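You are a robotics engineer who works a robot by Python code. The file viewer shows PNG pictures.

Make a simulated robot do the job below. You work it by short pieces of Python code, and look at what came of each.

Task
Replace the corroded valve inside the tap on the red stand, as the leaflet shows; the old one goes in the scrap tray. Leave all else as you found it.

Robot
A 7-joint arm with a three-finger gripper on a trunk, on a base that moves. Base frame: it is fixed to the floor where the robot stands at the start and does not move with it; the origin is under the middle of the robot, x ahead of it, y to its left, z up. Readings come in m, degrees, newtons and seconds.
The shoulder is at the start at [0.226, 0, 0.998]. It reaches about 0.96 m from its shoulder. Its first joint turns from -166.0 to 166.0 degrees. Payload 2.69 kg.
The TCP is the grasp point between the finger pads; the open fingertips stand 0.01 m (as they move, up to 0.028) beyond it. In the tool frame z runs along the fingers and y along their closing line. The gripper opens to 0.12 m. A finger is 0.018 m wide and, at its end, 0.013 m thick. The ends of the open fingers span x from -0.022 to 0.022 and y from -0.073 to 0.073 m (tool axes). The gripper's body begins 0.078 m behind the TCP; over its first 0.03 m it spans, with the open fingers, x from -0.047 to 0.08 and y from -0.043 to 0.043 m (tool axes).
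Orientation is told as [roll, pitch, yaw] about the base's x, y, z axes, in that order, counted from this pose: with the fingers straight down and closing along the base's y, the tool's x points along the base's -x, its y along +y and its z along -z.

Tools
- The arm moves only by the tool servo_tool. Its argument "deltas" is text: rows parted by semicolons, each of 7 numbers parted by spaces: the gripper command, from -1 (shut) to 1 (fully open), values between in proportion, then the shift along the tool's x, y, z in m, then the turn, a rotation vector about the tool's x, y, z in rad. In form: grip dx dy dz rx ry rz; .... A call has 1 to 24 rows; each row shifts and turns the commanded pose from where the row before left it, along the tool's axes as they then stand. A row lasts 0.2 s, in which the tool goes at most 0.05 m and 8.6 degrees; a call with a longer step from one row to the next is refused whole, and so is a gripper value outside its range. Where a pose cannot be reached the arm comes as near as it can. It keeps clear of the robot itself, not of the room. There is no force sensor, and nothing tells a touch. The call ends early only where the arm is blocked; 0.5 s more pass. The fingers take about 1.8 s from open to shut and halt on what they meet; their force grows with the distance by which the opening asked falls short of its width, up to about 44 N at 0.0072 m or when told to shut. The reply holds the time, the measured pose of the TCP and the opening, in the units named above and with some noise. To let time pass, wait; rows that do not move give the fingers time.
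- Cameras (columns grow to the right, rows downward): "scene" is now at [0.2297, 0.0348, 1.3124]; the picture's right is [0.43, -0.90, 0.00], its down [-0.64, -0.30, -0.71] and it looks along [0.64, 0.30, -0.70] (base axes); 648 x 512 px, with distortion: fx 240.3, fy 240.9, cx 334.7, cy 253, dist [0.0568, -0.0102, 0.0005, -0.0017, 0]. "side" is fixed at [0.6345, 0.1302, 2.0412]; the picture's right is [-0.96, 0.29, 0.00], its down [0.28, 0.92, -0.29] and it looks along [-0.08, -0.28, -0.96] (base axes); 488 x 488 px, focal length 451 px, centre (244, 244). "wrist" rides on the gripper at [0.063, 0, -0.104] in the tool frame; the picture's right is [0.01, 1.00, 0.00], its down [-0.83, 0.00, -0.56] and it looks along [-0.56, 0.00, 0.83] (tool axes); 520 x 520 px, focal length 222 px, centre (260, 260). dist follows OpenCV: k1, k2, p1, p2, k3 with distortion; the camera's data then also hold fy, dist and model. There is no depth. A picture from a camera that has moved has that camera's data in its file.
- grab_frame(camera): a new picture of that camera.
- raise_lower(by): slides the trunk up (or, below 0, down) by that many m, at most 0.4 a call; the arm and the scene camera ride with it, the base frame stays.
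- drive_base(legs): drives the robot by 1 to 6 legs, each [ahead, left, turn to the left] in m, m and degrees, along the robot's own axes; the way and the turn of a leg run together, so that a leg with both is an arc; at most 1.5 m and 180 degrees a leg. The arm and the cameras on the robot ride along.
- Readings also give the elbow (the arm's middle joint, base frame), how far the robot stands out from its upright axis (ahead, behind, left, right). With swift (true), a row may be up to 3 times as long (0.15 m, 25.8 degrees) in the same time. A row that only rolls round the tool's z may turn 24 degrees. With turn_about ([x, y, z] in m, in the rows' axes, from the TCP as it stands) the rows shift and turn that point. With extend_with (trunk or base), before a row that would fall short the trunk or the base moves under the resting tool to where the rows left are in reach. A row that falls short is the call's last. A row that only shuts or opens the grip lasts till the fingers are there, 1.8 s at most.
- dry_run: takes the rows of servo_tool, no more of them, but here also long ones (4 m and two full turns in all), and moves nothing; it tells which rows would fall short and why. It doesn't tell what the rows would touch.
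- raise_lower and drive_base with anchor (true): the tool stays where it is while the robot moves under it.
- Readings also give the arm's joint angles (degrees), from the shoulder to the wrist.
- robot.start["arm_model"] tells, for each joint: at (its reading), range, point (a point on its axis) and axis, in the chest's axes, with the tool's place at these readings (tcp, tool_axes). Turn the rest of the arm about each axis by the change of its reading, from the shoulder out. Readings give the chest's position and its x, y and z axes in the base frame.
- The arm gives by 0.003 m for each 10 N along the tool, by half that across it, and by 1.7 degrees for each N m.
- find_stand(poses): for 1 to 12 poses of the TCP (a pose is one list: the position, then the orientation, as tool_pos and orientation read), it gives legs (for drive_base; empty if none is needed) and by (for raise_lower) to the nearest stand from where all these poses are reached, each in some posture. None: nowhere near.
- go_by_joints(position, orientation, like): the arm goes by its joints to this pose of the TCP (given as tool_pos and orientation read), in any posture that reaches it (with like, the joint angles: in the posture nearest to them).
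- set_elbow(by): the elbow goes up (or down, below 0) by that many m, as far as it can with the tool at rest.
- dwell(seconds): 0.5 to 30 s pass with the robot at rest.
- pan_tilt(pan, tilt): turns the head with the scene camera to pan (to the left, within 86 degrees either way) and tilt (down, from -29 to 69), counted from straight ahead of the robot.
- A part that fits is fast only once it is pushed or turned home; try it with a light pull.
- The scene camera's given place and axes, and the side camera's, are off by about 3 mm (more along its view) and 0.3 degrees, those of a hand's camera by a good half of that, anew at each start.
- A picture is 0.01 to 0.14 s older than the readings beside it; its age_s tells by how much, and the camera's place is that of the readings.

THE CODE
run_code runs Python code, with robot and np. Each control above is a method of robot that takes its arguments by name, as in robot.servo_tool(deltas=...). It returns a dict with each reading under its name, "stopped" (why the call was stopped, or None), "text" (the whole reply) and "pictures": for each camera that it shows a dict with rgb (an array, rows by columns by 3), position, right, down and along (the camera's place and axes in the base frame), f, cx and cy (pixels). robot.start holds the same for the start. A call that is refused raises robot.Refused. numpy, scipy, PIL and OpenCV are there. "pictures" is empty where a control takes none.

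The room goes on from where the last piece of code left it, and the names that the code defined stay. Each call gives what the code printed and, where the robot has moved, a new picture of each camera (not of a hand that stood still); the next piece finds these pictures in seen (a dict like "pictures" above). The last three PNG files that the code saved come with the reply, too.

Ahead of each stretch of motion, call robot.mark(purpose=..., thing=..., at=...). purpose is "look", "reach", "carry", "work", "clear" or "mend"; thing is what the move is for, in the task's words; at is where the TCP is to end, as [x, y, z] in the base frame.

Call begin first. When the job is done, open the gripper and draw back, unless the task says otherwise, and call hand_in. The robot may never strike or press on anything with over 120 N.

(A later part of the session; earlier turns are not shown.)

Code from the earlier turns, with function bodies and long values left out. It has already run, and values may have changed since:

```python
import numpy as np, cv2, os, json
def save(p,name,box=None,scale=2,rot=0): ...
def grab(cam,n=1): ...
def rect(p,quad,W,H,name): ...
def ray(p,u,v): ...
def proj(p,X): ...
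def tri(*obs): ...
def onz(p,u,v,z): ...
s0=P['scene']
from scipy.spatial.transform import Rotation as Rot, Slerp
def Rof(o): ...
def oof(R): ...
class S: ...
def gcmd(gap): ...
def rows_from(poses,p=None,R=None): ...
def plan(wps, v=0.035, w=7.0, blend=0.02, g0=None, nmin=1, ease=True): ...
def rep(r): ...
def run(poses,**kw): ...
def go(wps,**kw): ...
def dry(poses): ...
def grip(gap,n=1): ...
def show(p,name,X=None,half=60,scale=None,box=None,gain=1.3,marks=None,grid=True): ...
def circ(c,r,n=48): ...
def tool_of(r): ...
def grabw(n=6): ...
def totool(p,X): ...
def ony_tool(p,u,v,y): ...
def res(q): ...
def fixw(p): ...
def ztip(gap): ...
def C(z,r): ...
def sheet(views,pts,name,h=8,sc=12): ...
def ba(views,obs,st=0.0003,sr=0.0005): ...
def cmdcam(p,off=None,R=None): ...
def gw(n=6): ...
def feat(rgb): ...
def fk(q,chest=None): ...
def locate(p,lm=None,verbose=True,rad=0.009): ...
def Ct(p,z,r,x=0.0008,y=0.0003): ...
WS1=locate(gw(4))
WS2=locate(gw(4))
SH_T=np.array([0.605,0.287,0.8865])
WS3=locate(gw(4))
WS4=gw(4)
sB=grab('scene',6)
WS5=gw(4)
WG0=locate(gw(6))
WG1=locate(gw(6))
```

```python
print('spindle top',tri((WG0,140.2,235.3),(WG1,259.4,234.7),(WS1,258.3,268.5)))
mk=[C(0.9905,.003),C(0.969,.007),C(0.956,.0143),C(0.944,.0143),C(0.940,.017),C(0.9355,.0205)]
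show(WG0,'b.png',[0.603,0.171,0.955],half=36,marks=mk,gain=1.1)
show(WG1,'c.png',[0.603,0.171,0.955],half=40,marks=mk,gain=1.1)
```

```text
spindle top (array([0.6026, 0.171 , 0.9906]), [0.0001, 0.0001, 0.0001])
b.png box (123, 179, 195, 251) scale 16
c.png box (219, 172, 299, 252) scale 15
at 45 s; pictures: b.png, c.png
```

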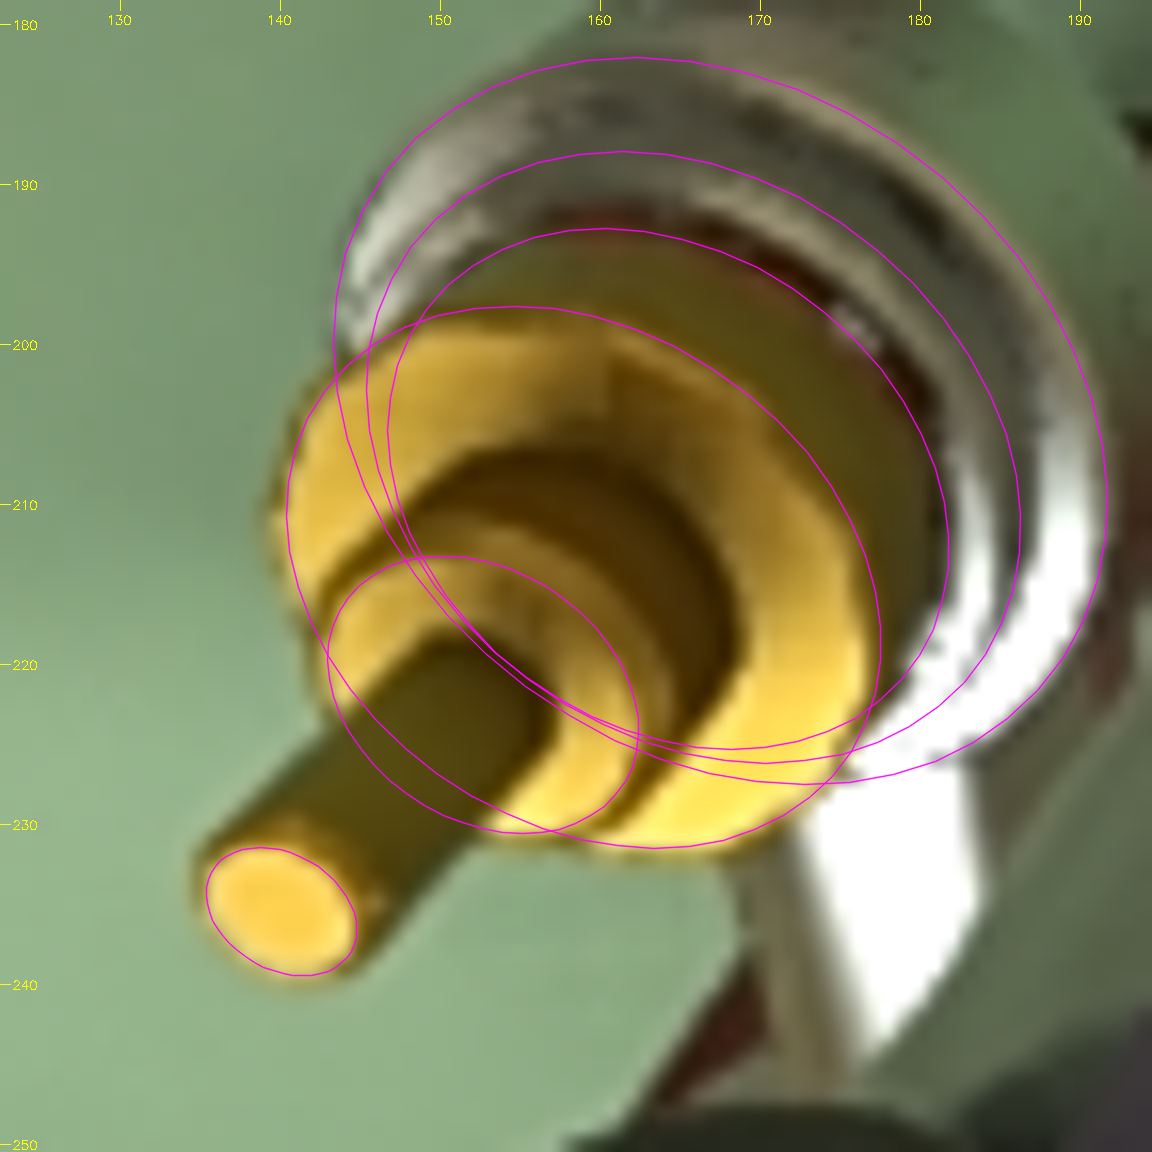

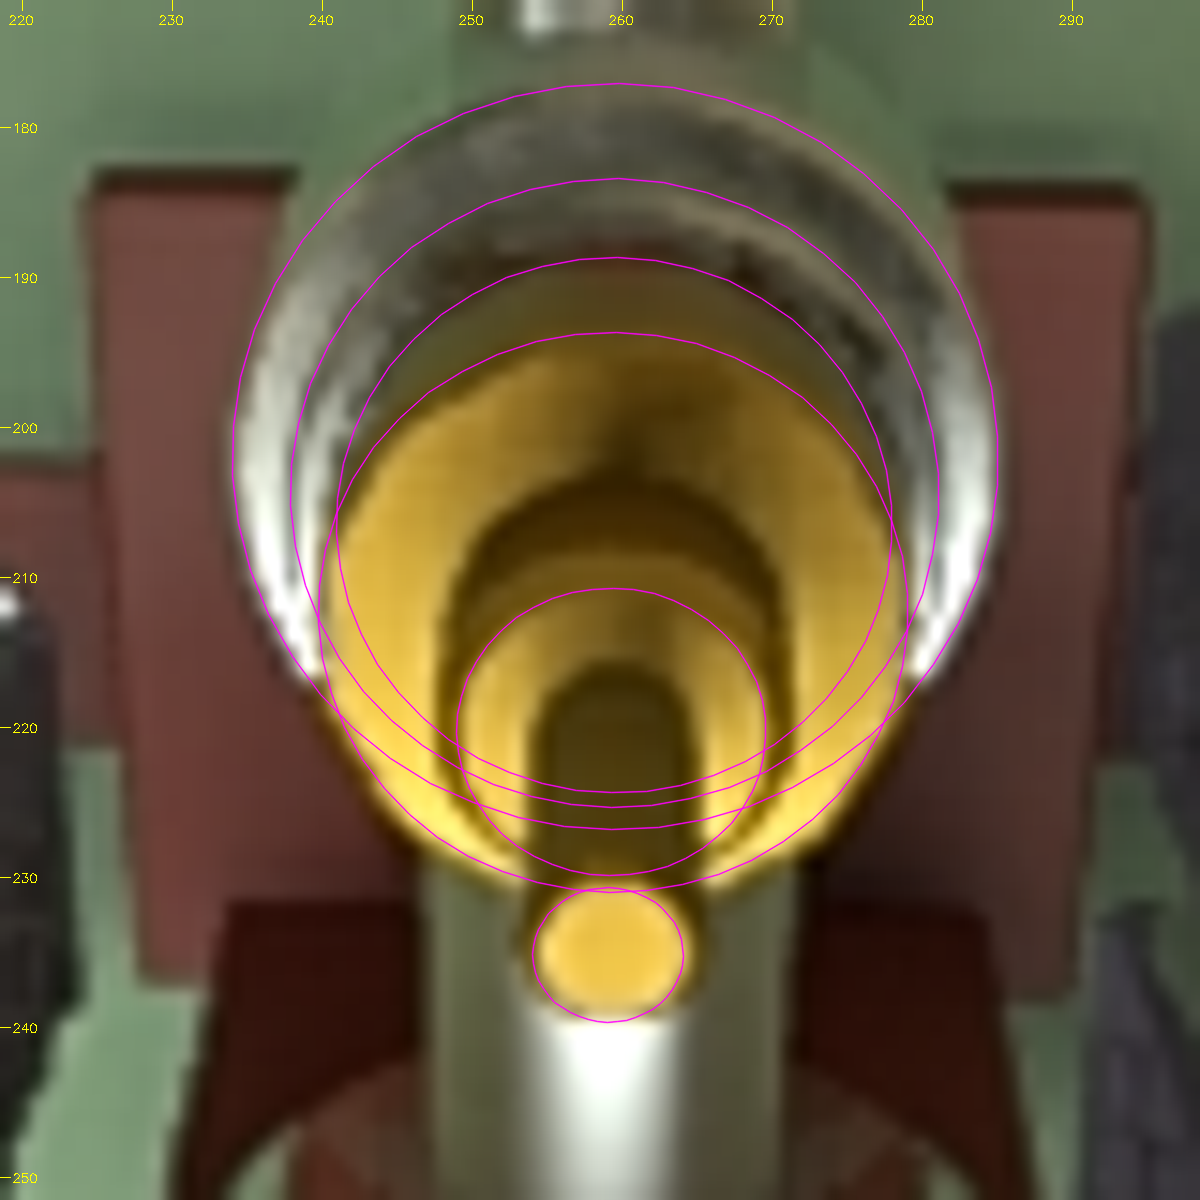

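```python
AX=np.array([0.6027,0.171])
go([([0.6036,0.1716,0.974],None,0.039)],v=0.012)
grip(0.019)
HG_G=S.p.copy();WG2=locate(gw(4))
robot.mark(purpose="work", thing="headgear (pull it out)", at=[0.604,0.172,0.982])
go([(S.p+[0,0,0.008],)],v=0.004)
WG3=locate(gw(4))
show(WG2,'a.png',box=(210,175,310,275),gain=1.1)
show(WG3,'b.png',box=(210,175,310,275),gain=1.1)
```

```text
t 46.0 pos [0.6032, 0.1719, 0.974] ori [-0.1, -0.1, -0.1] gap 0.0398 | err mm [-0.4  0.3  0. ] | elbow [0.5177, -0.1698, 1.1275] q [35.8, 109.2, -70.1, 111.3, -64.7, 100.5, -98.6] chest z 0.9992  
t 47.0 pos [0.6039, 0.171, 0.9726] ori [-0.2, -0.1, 0.0] gap 0.0296 | err mm [ 0.3 -0.6 -1.4] | elbow [0.5177, -0.1698, 1.1275] q [35.8, 109.2, -70.1, 111.3, -64.7, 100.6, -98.8] chest z 0.9992  
meas minus cmd mm [-1.1 -0.5 -0.6] ori [-0.19 -0.1  -0.03]
['baseN-', 'tabN-', 'rackN-', 'rackF-', 'oring', 'pl-'] shift mm [-0.47 -0.06 -0.15] rot [ 0.04  0.04 -0.  ] rms px 0.2 TCP [0.6027 0.1705 0.9745]
t 48.2 pos [0.6035, 0.1713, 0.9725] ori [-0.1, 0.3, -0.1] gap 0.0296 | err mm [-0.1 -0.3 -9.5] | elbow [0.5177, -0.1698, 1.1275] q [35.8, 109.2, -69.9, 111.1, -64.4, 100.8, -98.7] chest z 0.9972  
meas minus cmd mm [-0.3  0.3 -7.7] ori [-0.18  0.27 -0.12]
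['baseN-', 'tabN-', 'rackN-', 'rackF-', 'oring', 'pl-'] shift mm [ 0.02 -0.12 -7.03] rot [ 0.08  0.08 -0.04] rms px 0.28 TCP [0.6032 0.1705 0.9756]
a.png box (210, 175, 310, 275) scale 12
b.png box (210, 175, 310, 275) scale 12
at 48 s; pictures: scene, wrist, side, a.png, b.png
```

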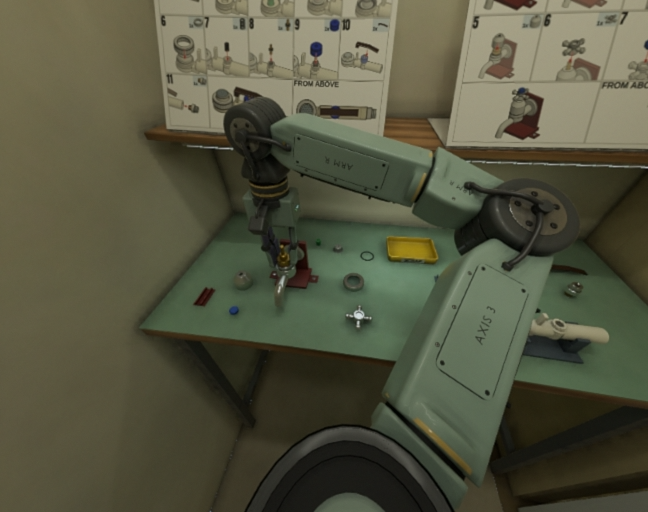

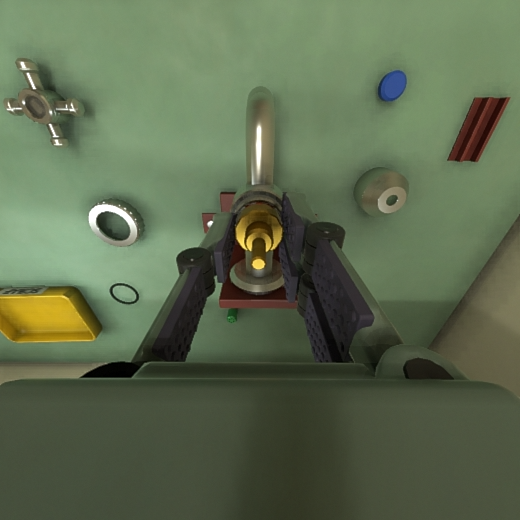

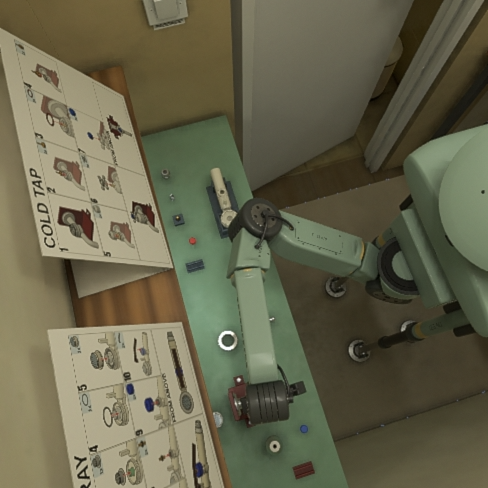

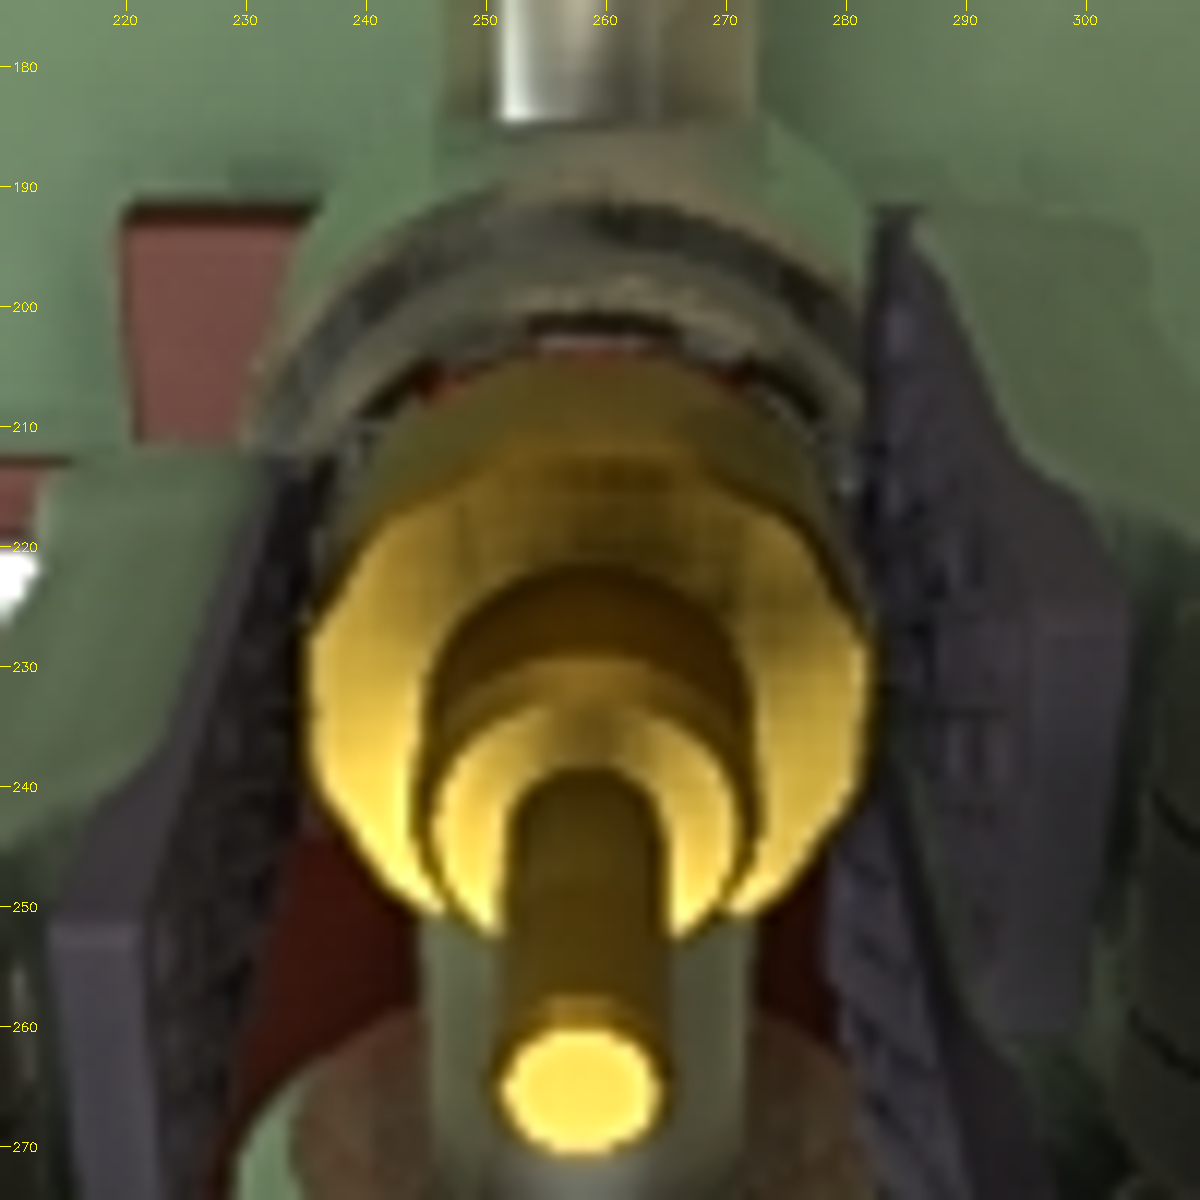

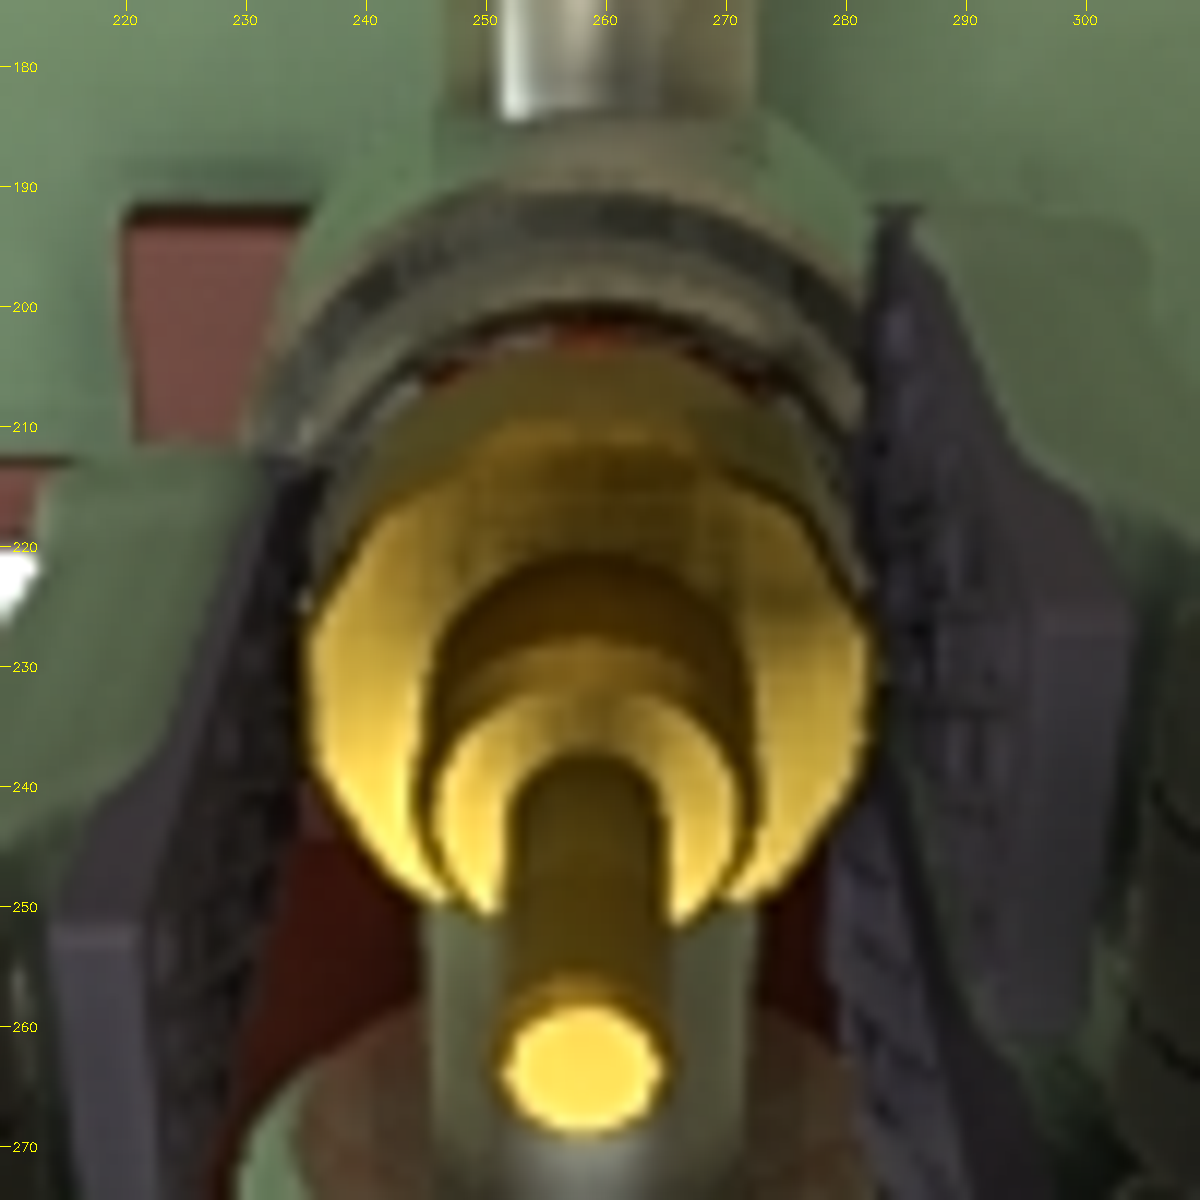

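```python
AXC=np.array([0.6036,0.1721]) # commanded-frame place of the tap's axis
def hgpos(yaw,z,off=np.array([0,-0.0005])):
    a=np.radians(yaw);o=np.array([[np.cos(a),-np.sin(a)],[np.sin(a),np.cos(a)]])@off
    return np.array([AXC[0]+o[0],AXC[1]+o[1],z])
robot.mark(purpose="work", thing="headgear (turn it loose)", at=[0.604,0.172,0.976])
go([(hgpos(0,0.9752),[0,0,0]),(hgpos(30,0.9755),[0,0,30])],v=0.005,w=7,blend=0.0001)
WG4=gw(4)
show(WG4,'a.png',box=(210,175,310,275),gain=1.1)
```

```text
t 50.1 pos [0.6051, 0.172, 0.9739] ori [0.0, 0.0, 29.9] gap 0.0287 | err mm [ 1.2  0.3 -1.6] | elbow [0.5199, -0.1685, 1.1224] q [35.3, 108.1, -69.3, 110.9, -65.4, 101.8, -128.4] chest z 0.997  
meas minus cmd mm [ 1.4 -0.3 -0.6] ori [-0.07  0.04 29.89]
a.png box (210, 175, 310, 275) scale 12
at 50 s; pictures: scene, wrist, side, a.png
```

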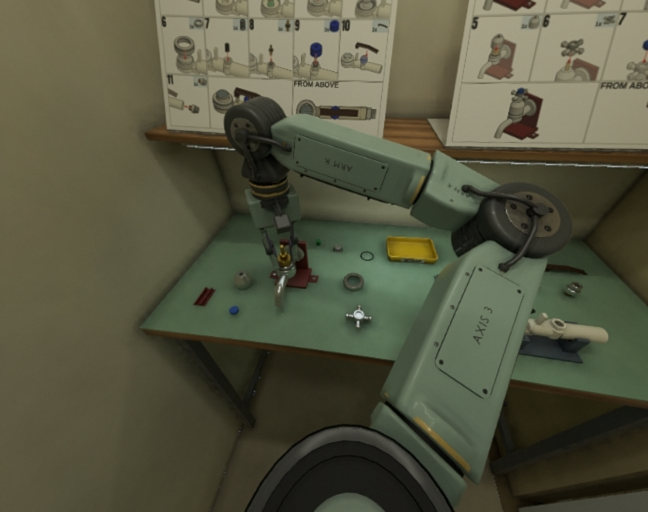

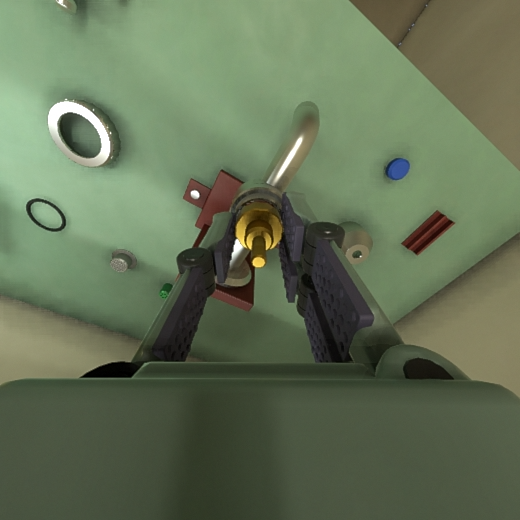

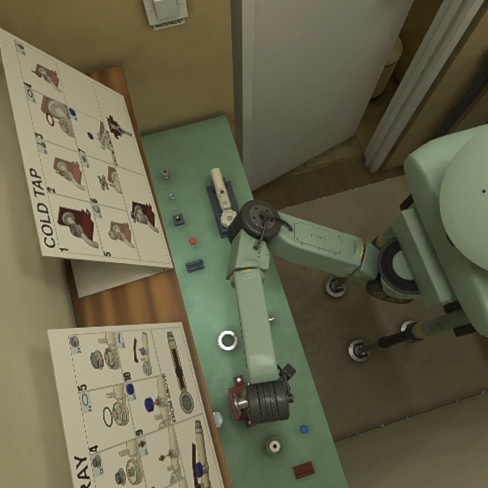

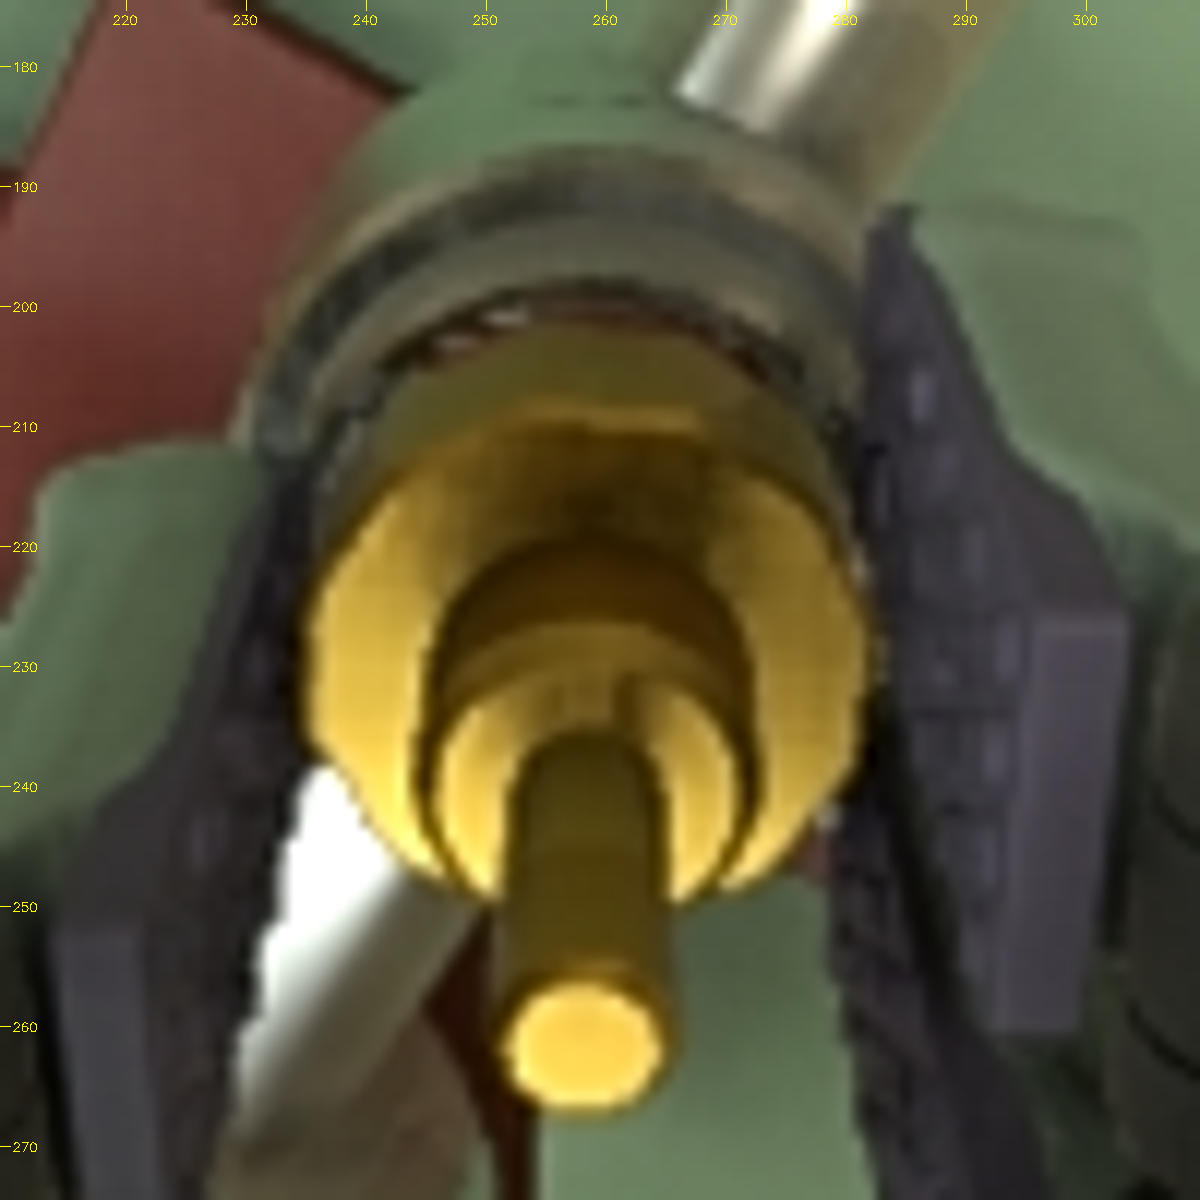

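```python
go([(hgpos(70,0.9768),[0,0,70])],v=0.005,w=8)
WG5=gw(4)
show(WG5,'a.png',box=(210,175,310,275),gain=1.1)
WG4=locate(WG4);WG5=locate(WG5)
```

```text
t 52.0 pos [0.6052, 0.1723, 0.9741] ori [-0.1, 0.1, 69.8] gap 0.0287 | err mm [ 1.1  0.4 -2.7] | elbow [0.5266, -0.1658, 1.1078] q [34.2, 105.5, -67.7, 110.9, -67.0, 104.3, -167.2] chest z 0.9972  
meas minus cmd mm [ 0.8  0.1 -2.2] ori [-0.15  0.1  69.78]
a.png box (210, 175, 310, 275) scale 12
['baseN-', 'tabN-', 'rackN-', 'rackN+', 'rackF-', 'oring', 'pl+'] shift mm [ 0.42  0.46 -0.38] rot [-0.11 -0.02 -0.08] rms px 0.45 TCP [0.6039 0.1711 0.9757]
['baseN-', 'tabN-', 'pl-'] shift mm [-0.99  1.63  0.08] rot [-0.47 -0.03  0.06] rms px 0.51 TCP [0.6027 0.1726 0.9775]
at 52 s; pictures: scene, wrist, side, a.png
```

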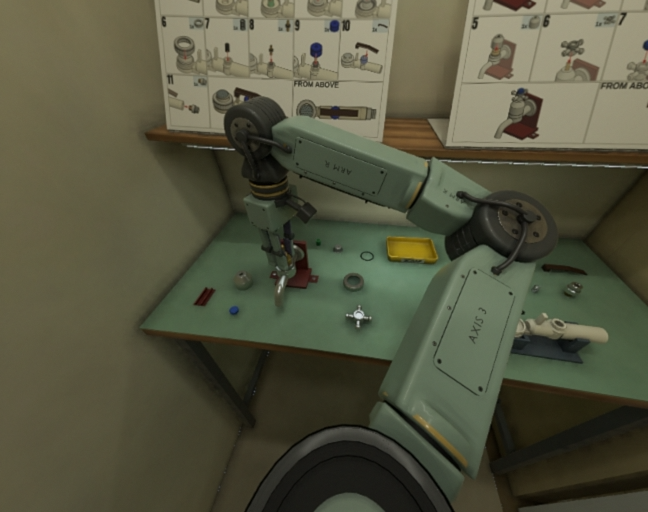

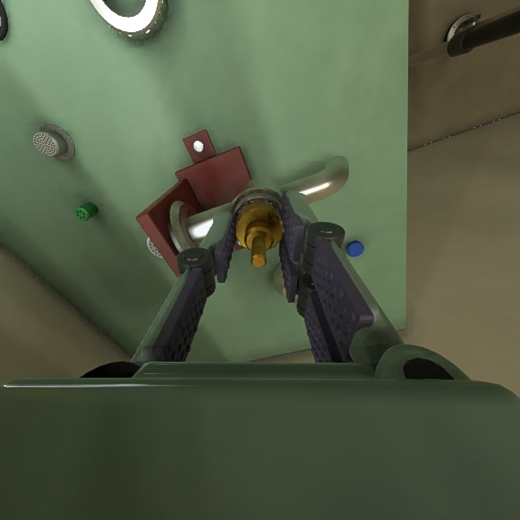

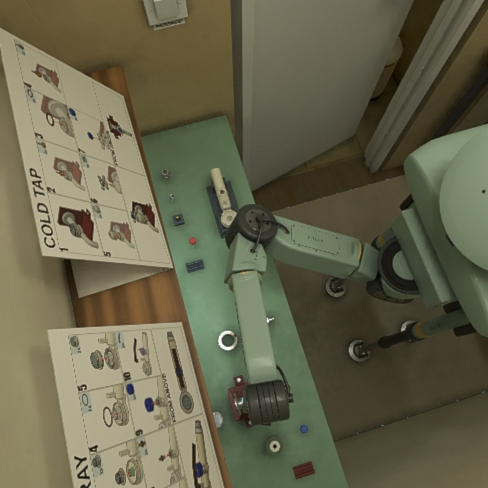

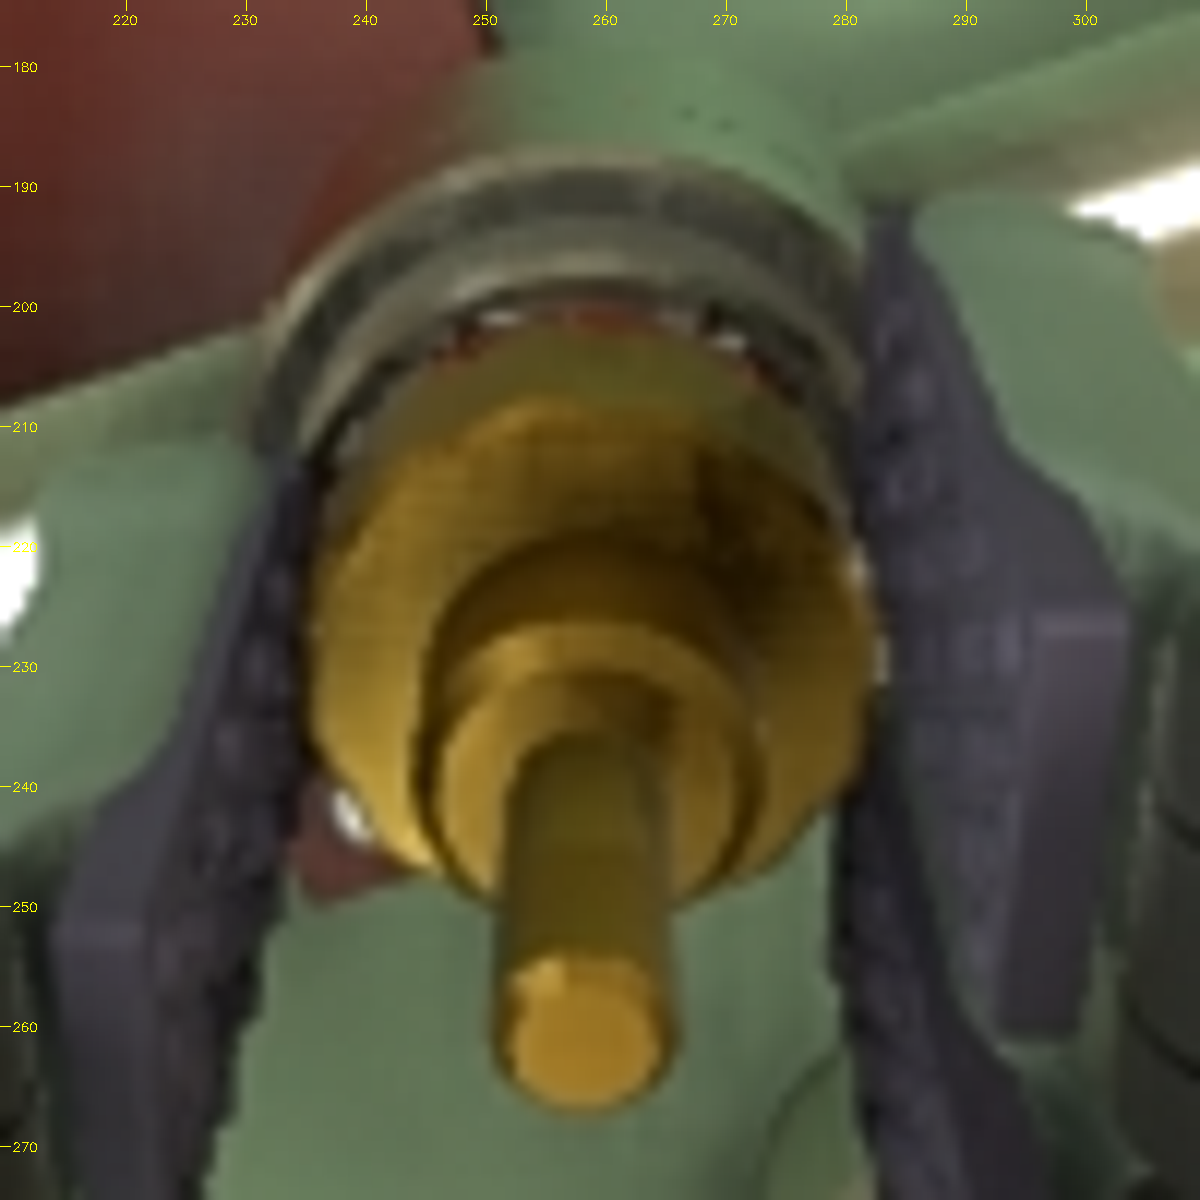

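```python
sC=grab('scene',6);sdC=grab('side',4)
def onplane(p,u,v,n,X):
    o,d=ray(p,u,v);n=np.array(n,float);return (o+d*((np.array(X)-o)@n)/(d@n)).round(4)
# camera box and cable in the start picture, on the hand's mid plane
for nm,(u,v) in {'box outer':(240,400),'box top':(270,345),'cable':(272,325),'cable top':(365,283),'box low':(355,448)}.items():
    print(nm,onplane(s0,u/2.5,v/2.5,[0,1,0],[0,0.2777,0])-[0.4117,0.2777,1.1018])
show(sC,'a.png',box=(220,90,380,290),gain=1.6,scale=6)
for nm,(u,v) in {'shelf top edge':(450,147),'shelf low edge':(450,158),'lamp':(450,163)}.items(): print(nm,onplane(sC,u,v,[1,0,0],[0.7035,0,0]))
show(sC,'b.png',box=(400,110,500,180),gain=1.6,scale=12)
```

```text
box outer [-0.0914  0.      0.1257]
box top [-0.0756  0.      0.1366]
cable [-0.0719  0.      0.1413]
cable top [-0.0393  0.      0.1452]
box low [-0.0706  0.      0.1005]
a.png box (220, 90, 380, 290) scale 6
shelf top edge [ 0.7035 -0.1263  1.1681]
shelf low edge [ 0.7035 -0.1322  1.1496]
lamp [ 0.7035 -0.135   1.1408]
b.png box (400, 110, 500, 180) scale 12
at 52 s; pictures: a.png, b.png
```

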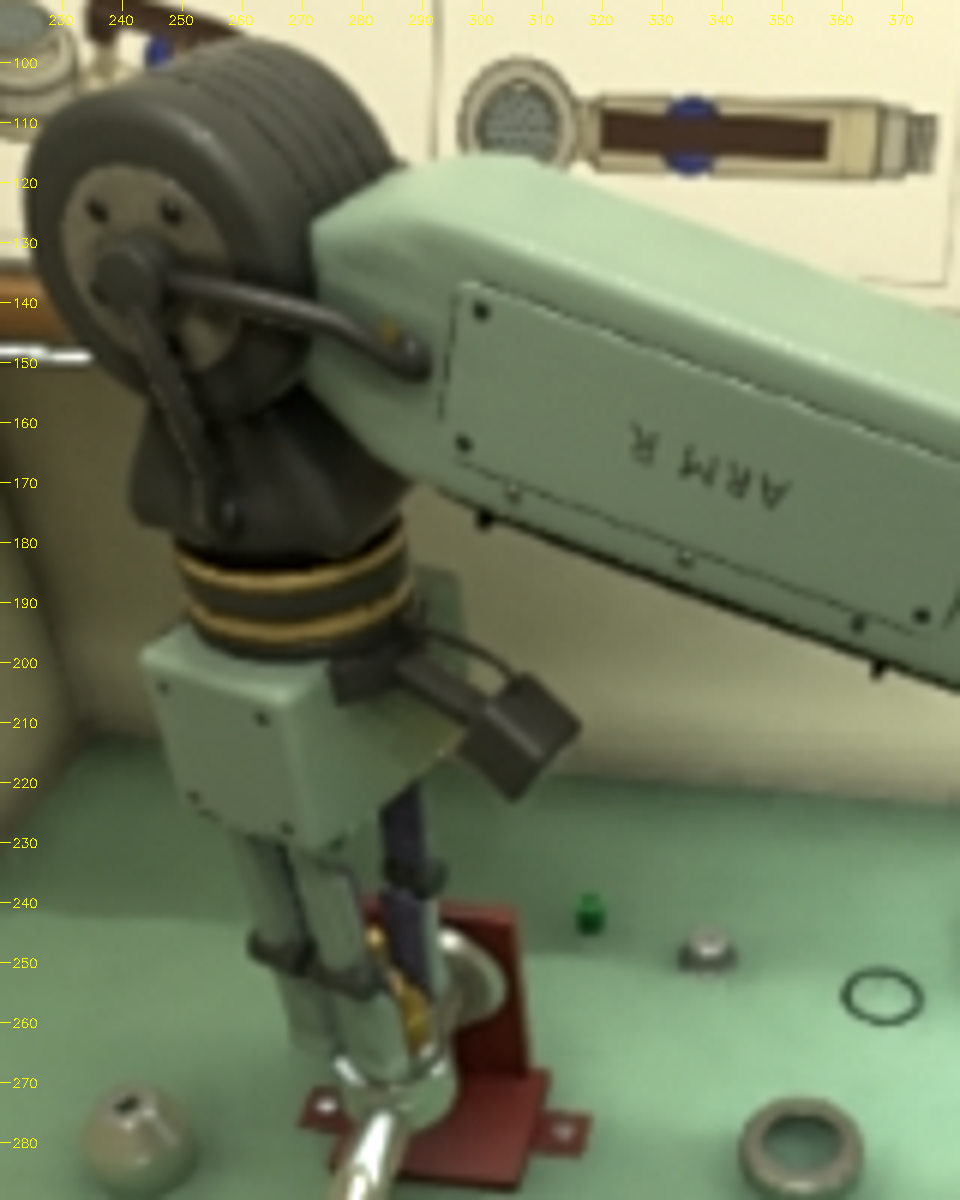

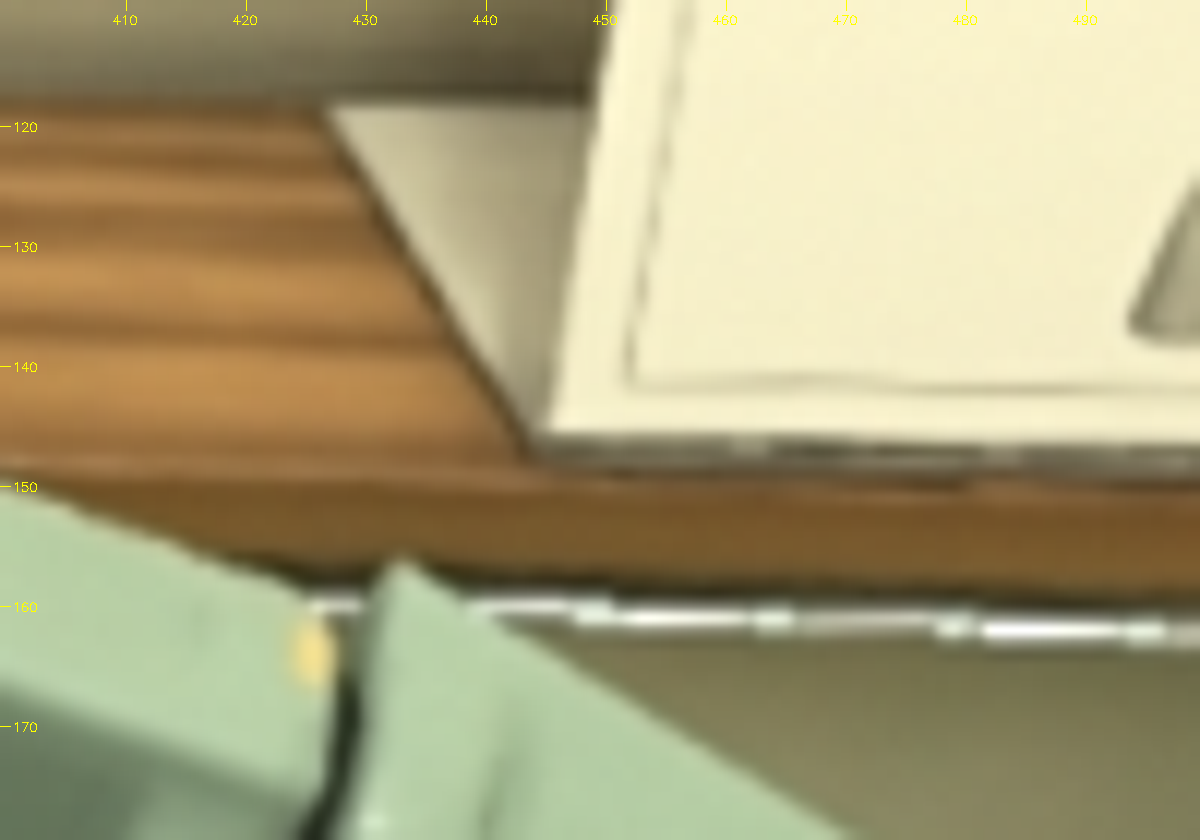

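```python
def roll(deg,gap=None,step=20.):
    n=int(np.ceil(abs(deg)/step));w=np.ones(n+2);w[0]=w[-1]=0.35;w[1]=w[-2]=0.75
    while abs(deg)*w.max()/w.sum()>23.5: w=np.insert(w,2,1)
    a=np.cumsum(w)/w.sum()*deg;g=S.g if gap is None else gcmd(gap)
    return [(S.p.copy(),Rot.from_euler('z',x,degrees=True).as_matrix()@S.R,g) for x in a]
robot.mark(purpose="work", thing="headgear (new hold to unscrew)", at=[0.604,0.172,0.974])
q=np.r_[AXC,0.9742]
run([(S.p+(q-S.p)*0.6,S.R.copy(),gcmd(0.030)),(q,S.R.copy(),gcmd(0.040)),(q,S.R.copy(),gcmd(0.041))])
pl=roll(-300);dry(pl);run(pl)
WG6=gw(4)
show(WG6,'a.png',box=(210,175,310,275),gain=1.1,marks=[C(0.9906,.003),C(0.956,.0143)])
```

```text
t 53.0 pos [0.6044, 0.1734, 0.9724] ori [-0.1, -0.2, 69.8] gap 0.0412 | err mm [ 0.8  1.3 -1.8] | elbow [0.5325, -0.1672, 1.109] q [34.2, 105.4, -67.8, 111.1, -67.1, 104.1, -167.0] chest z 0.9971  
every row is in reach
t 56.8 pos [0.604, 0.1719, 0.9723] ori [0.0, 0.0, 129.8] gap 0.0412 | err mm [ 0.4 -0.2 -1.9] | elbow [0.5088, -0.1732, 1.1473] q [37.2, 113.0, -72.3, 111.2, -62.1, 96.8, 129.4] chest z 0.9967  
meas minus cmd mm [ 0.5  0.5 -1.3] ori [-3.0000e-02  9.0000e-02  1.2981e+02]
a.png box (210, 175, 310, 275) scale 12
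at 57 s; pictures: scene, wrist, side, a.png
```

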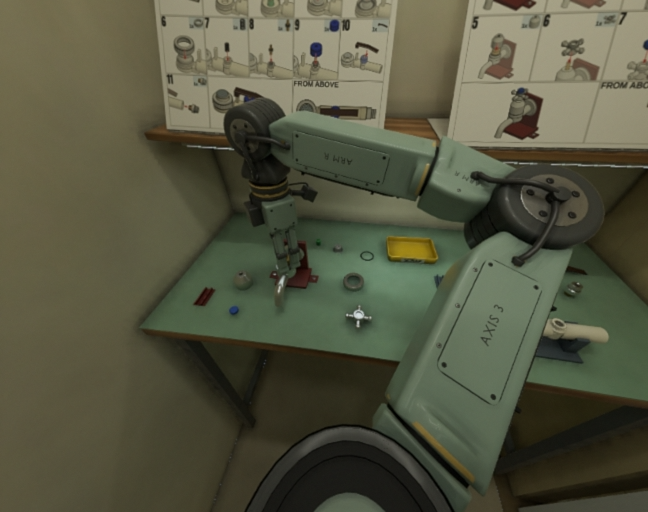

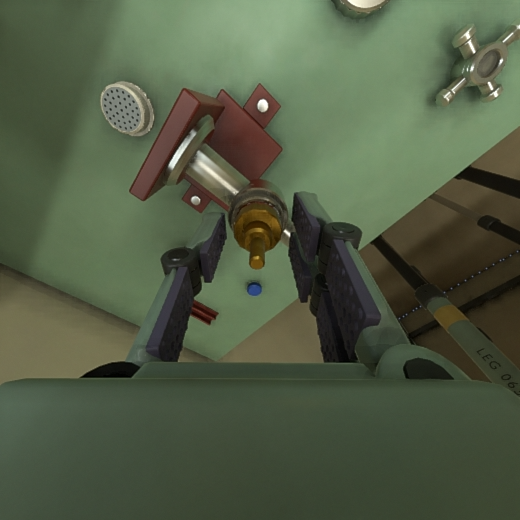

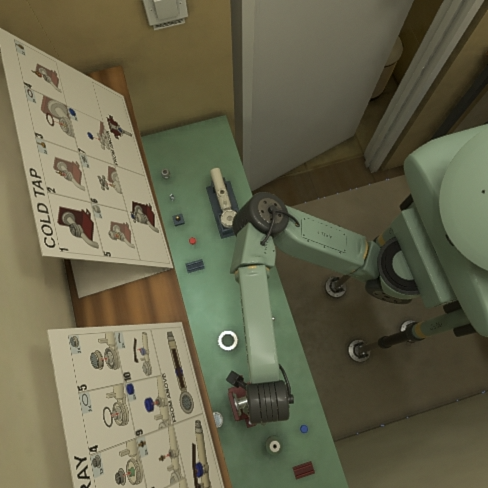

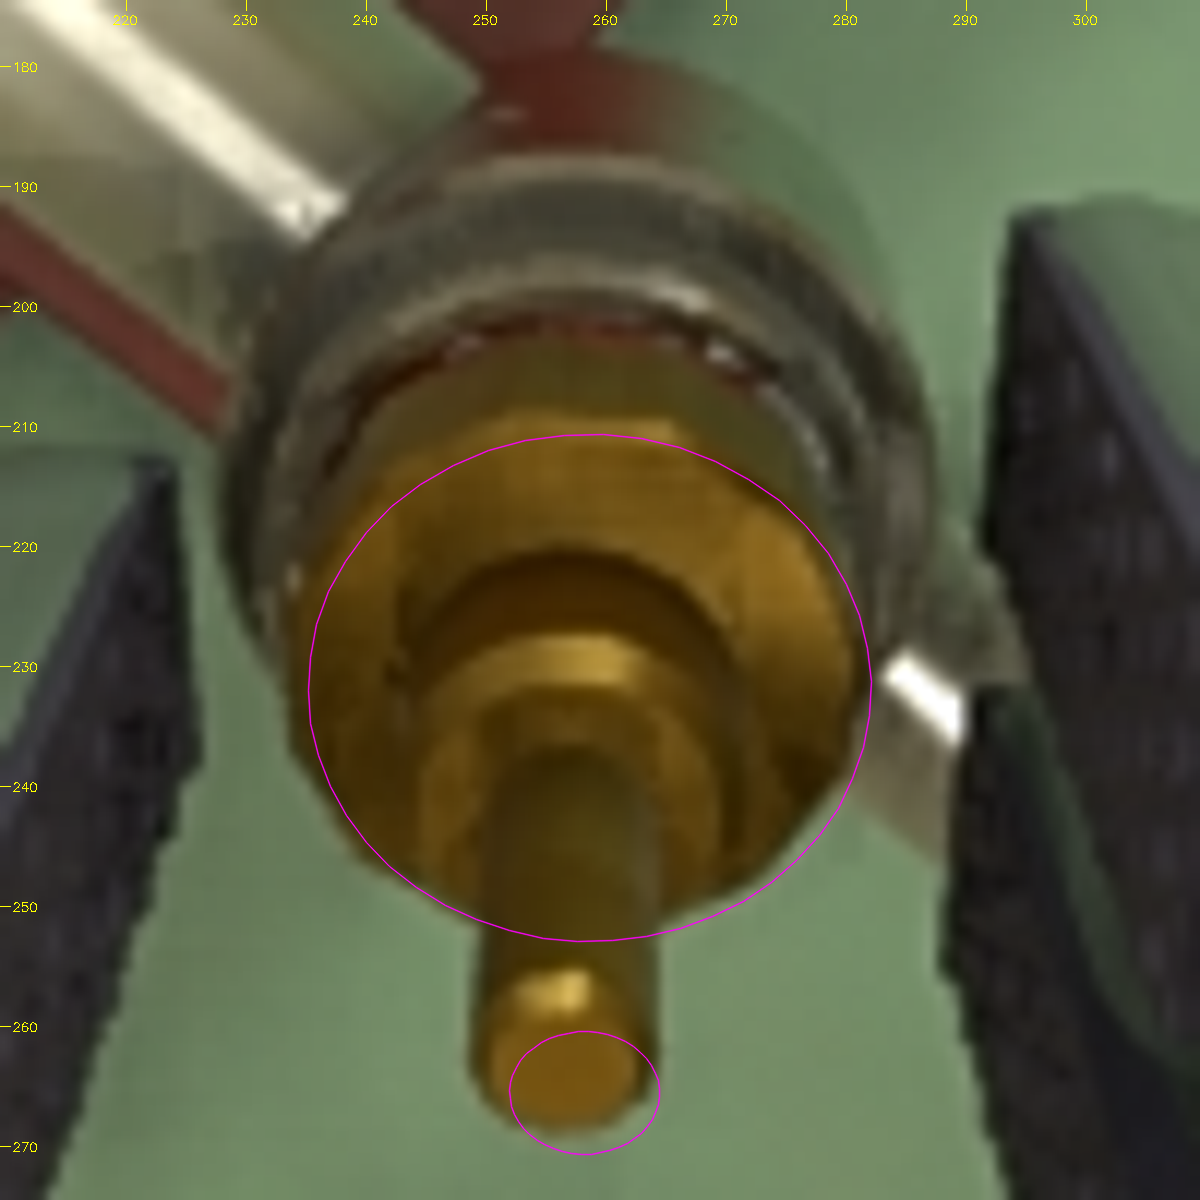

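```python
robot.mark(purpose="work", thing="headgear (unscrew)", at=[0.604,0.172,0.977])
grip(0.019)
WG7=gw(3)
pl=[(S.p+[0,0,0.0025],S.R.copy(),S.g)];p0=S.p.copy();S.p=pl[0][0].copy();pl+=roll(300,step=18);S.p=p0
run(pl)
WG8=gw(4)
show(WG7,'a.png',box=(210,175,310,275),gain=1.1)
show(WG8,'b.png',box=(210,175,310,275),gain=1.1)
WG8=locate(WG8)
```

```text
t 57.8 pos [0.6048, 0.174, 0.9736] ori [-0.1, 0.0, 129.8] gap 0.0286 | err mm [ 1.2  1.9 -0.6] | elbow [0.5088, -0.1732, 1.1473] q [37.2, 113.1, -72.3, 111.2, -62.2, 96.7, 129.4] chest z 0.9967  
meas minus cmd mm [ 1.6  1.1 -0.7] ori [-2.4000e-01  1.1000e-01  1.2984e+02]
t 62.2 pos [0.6054, 0.1724, 0.9735] ori [-0.1, -0.2, 70.0] gap 0.0286 | err mm [ 1.8  0.3 -3.2] | elbow [0.53, -0.1632, 1.101] q [33.8, 104.2, -66.8, 111.2, -67.9, 105.4, -166.6] chest z 0.9983  
meas minus cmd mm [ 1.3  1.1 -1.4] ori [-0.33 -0.15 69.82]
a.png box (210, 175, 310, 275) scale 12
b.png box (210, 175, 310, 275) scale 12
['baseN-', 'tabN-', 'pl-'] shift mm [-0.74  1.57  0.21] rot [-0.5  -0.03  0.06] rms px 0.51 TCP [0.6025 0.1727 0.9775]
at 62 s; pictures: scene, wrist, side, a.png, b.png
```

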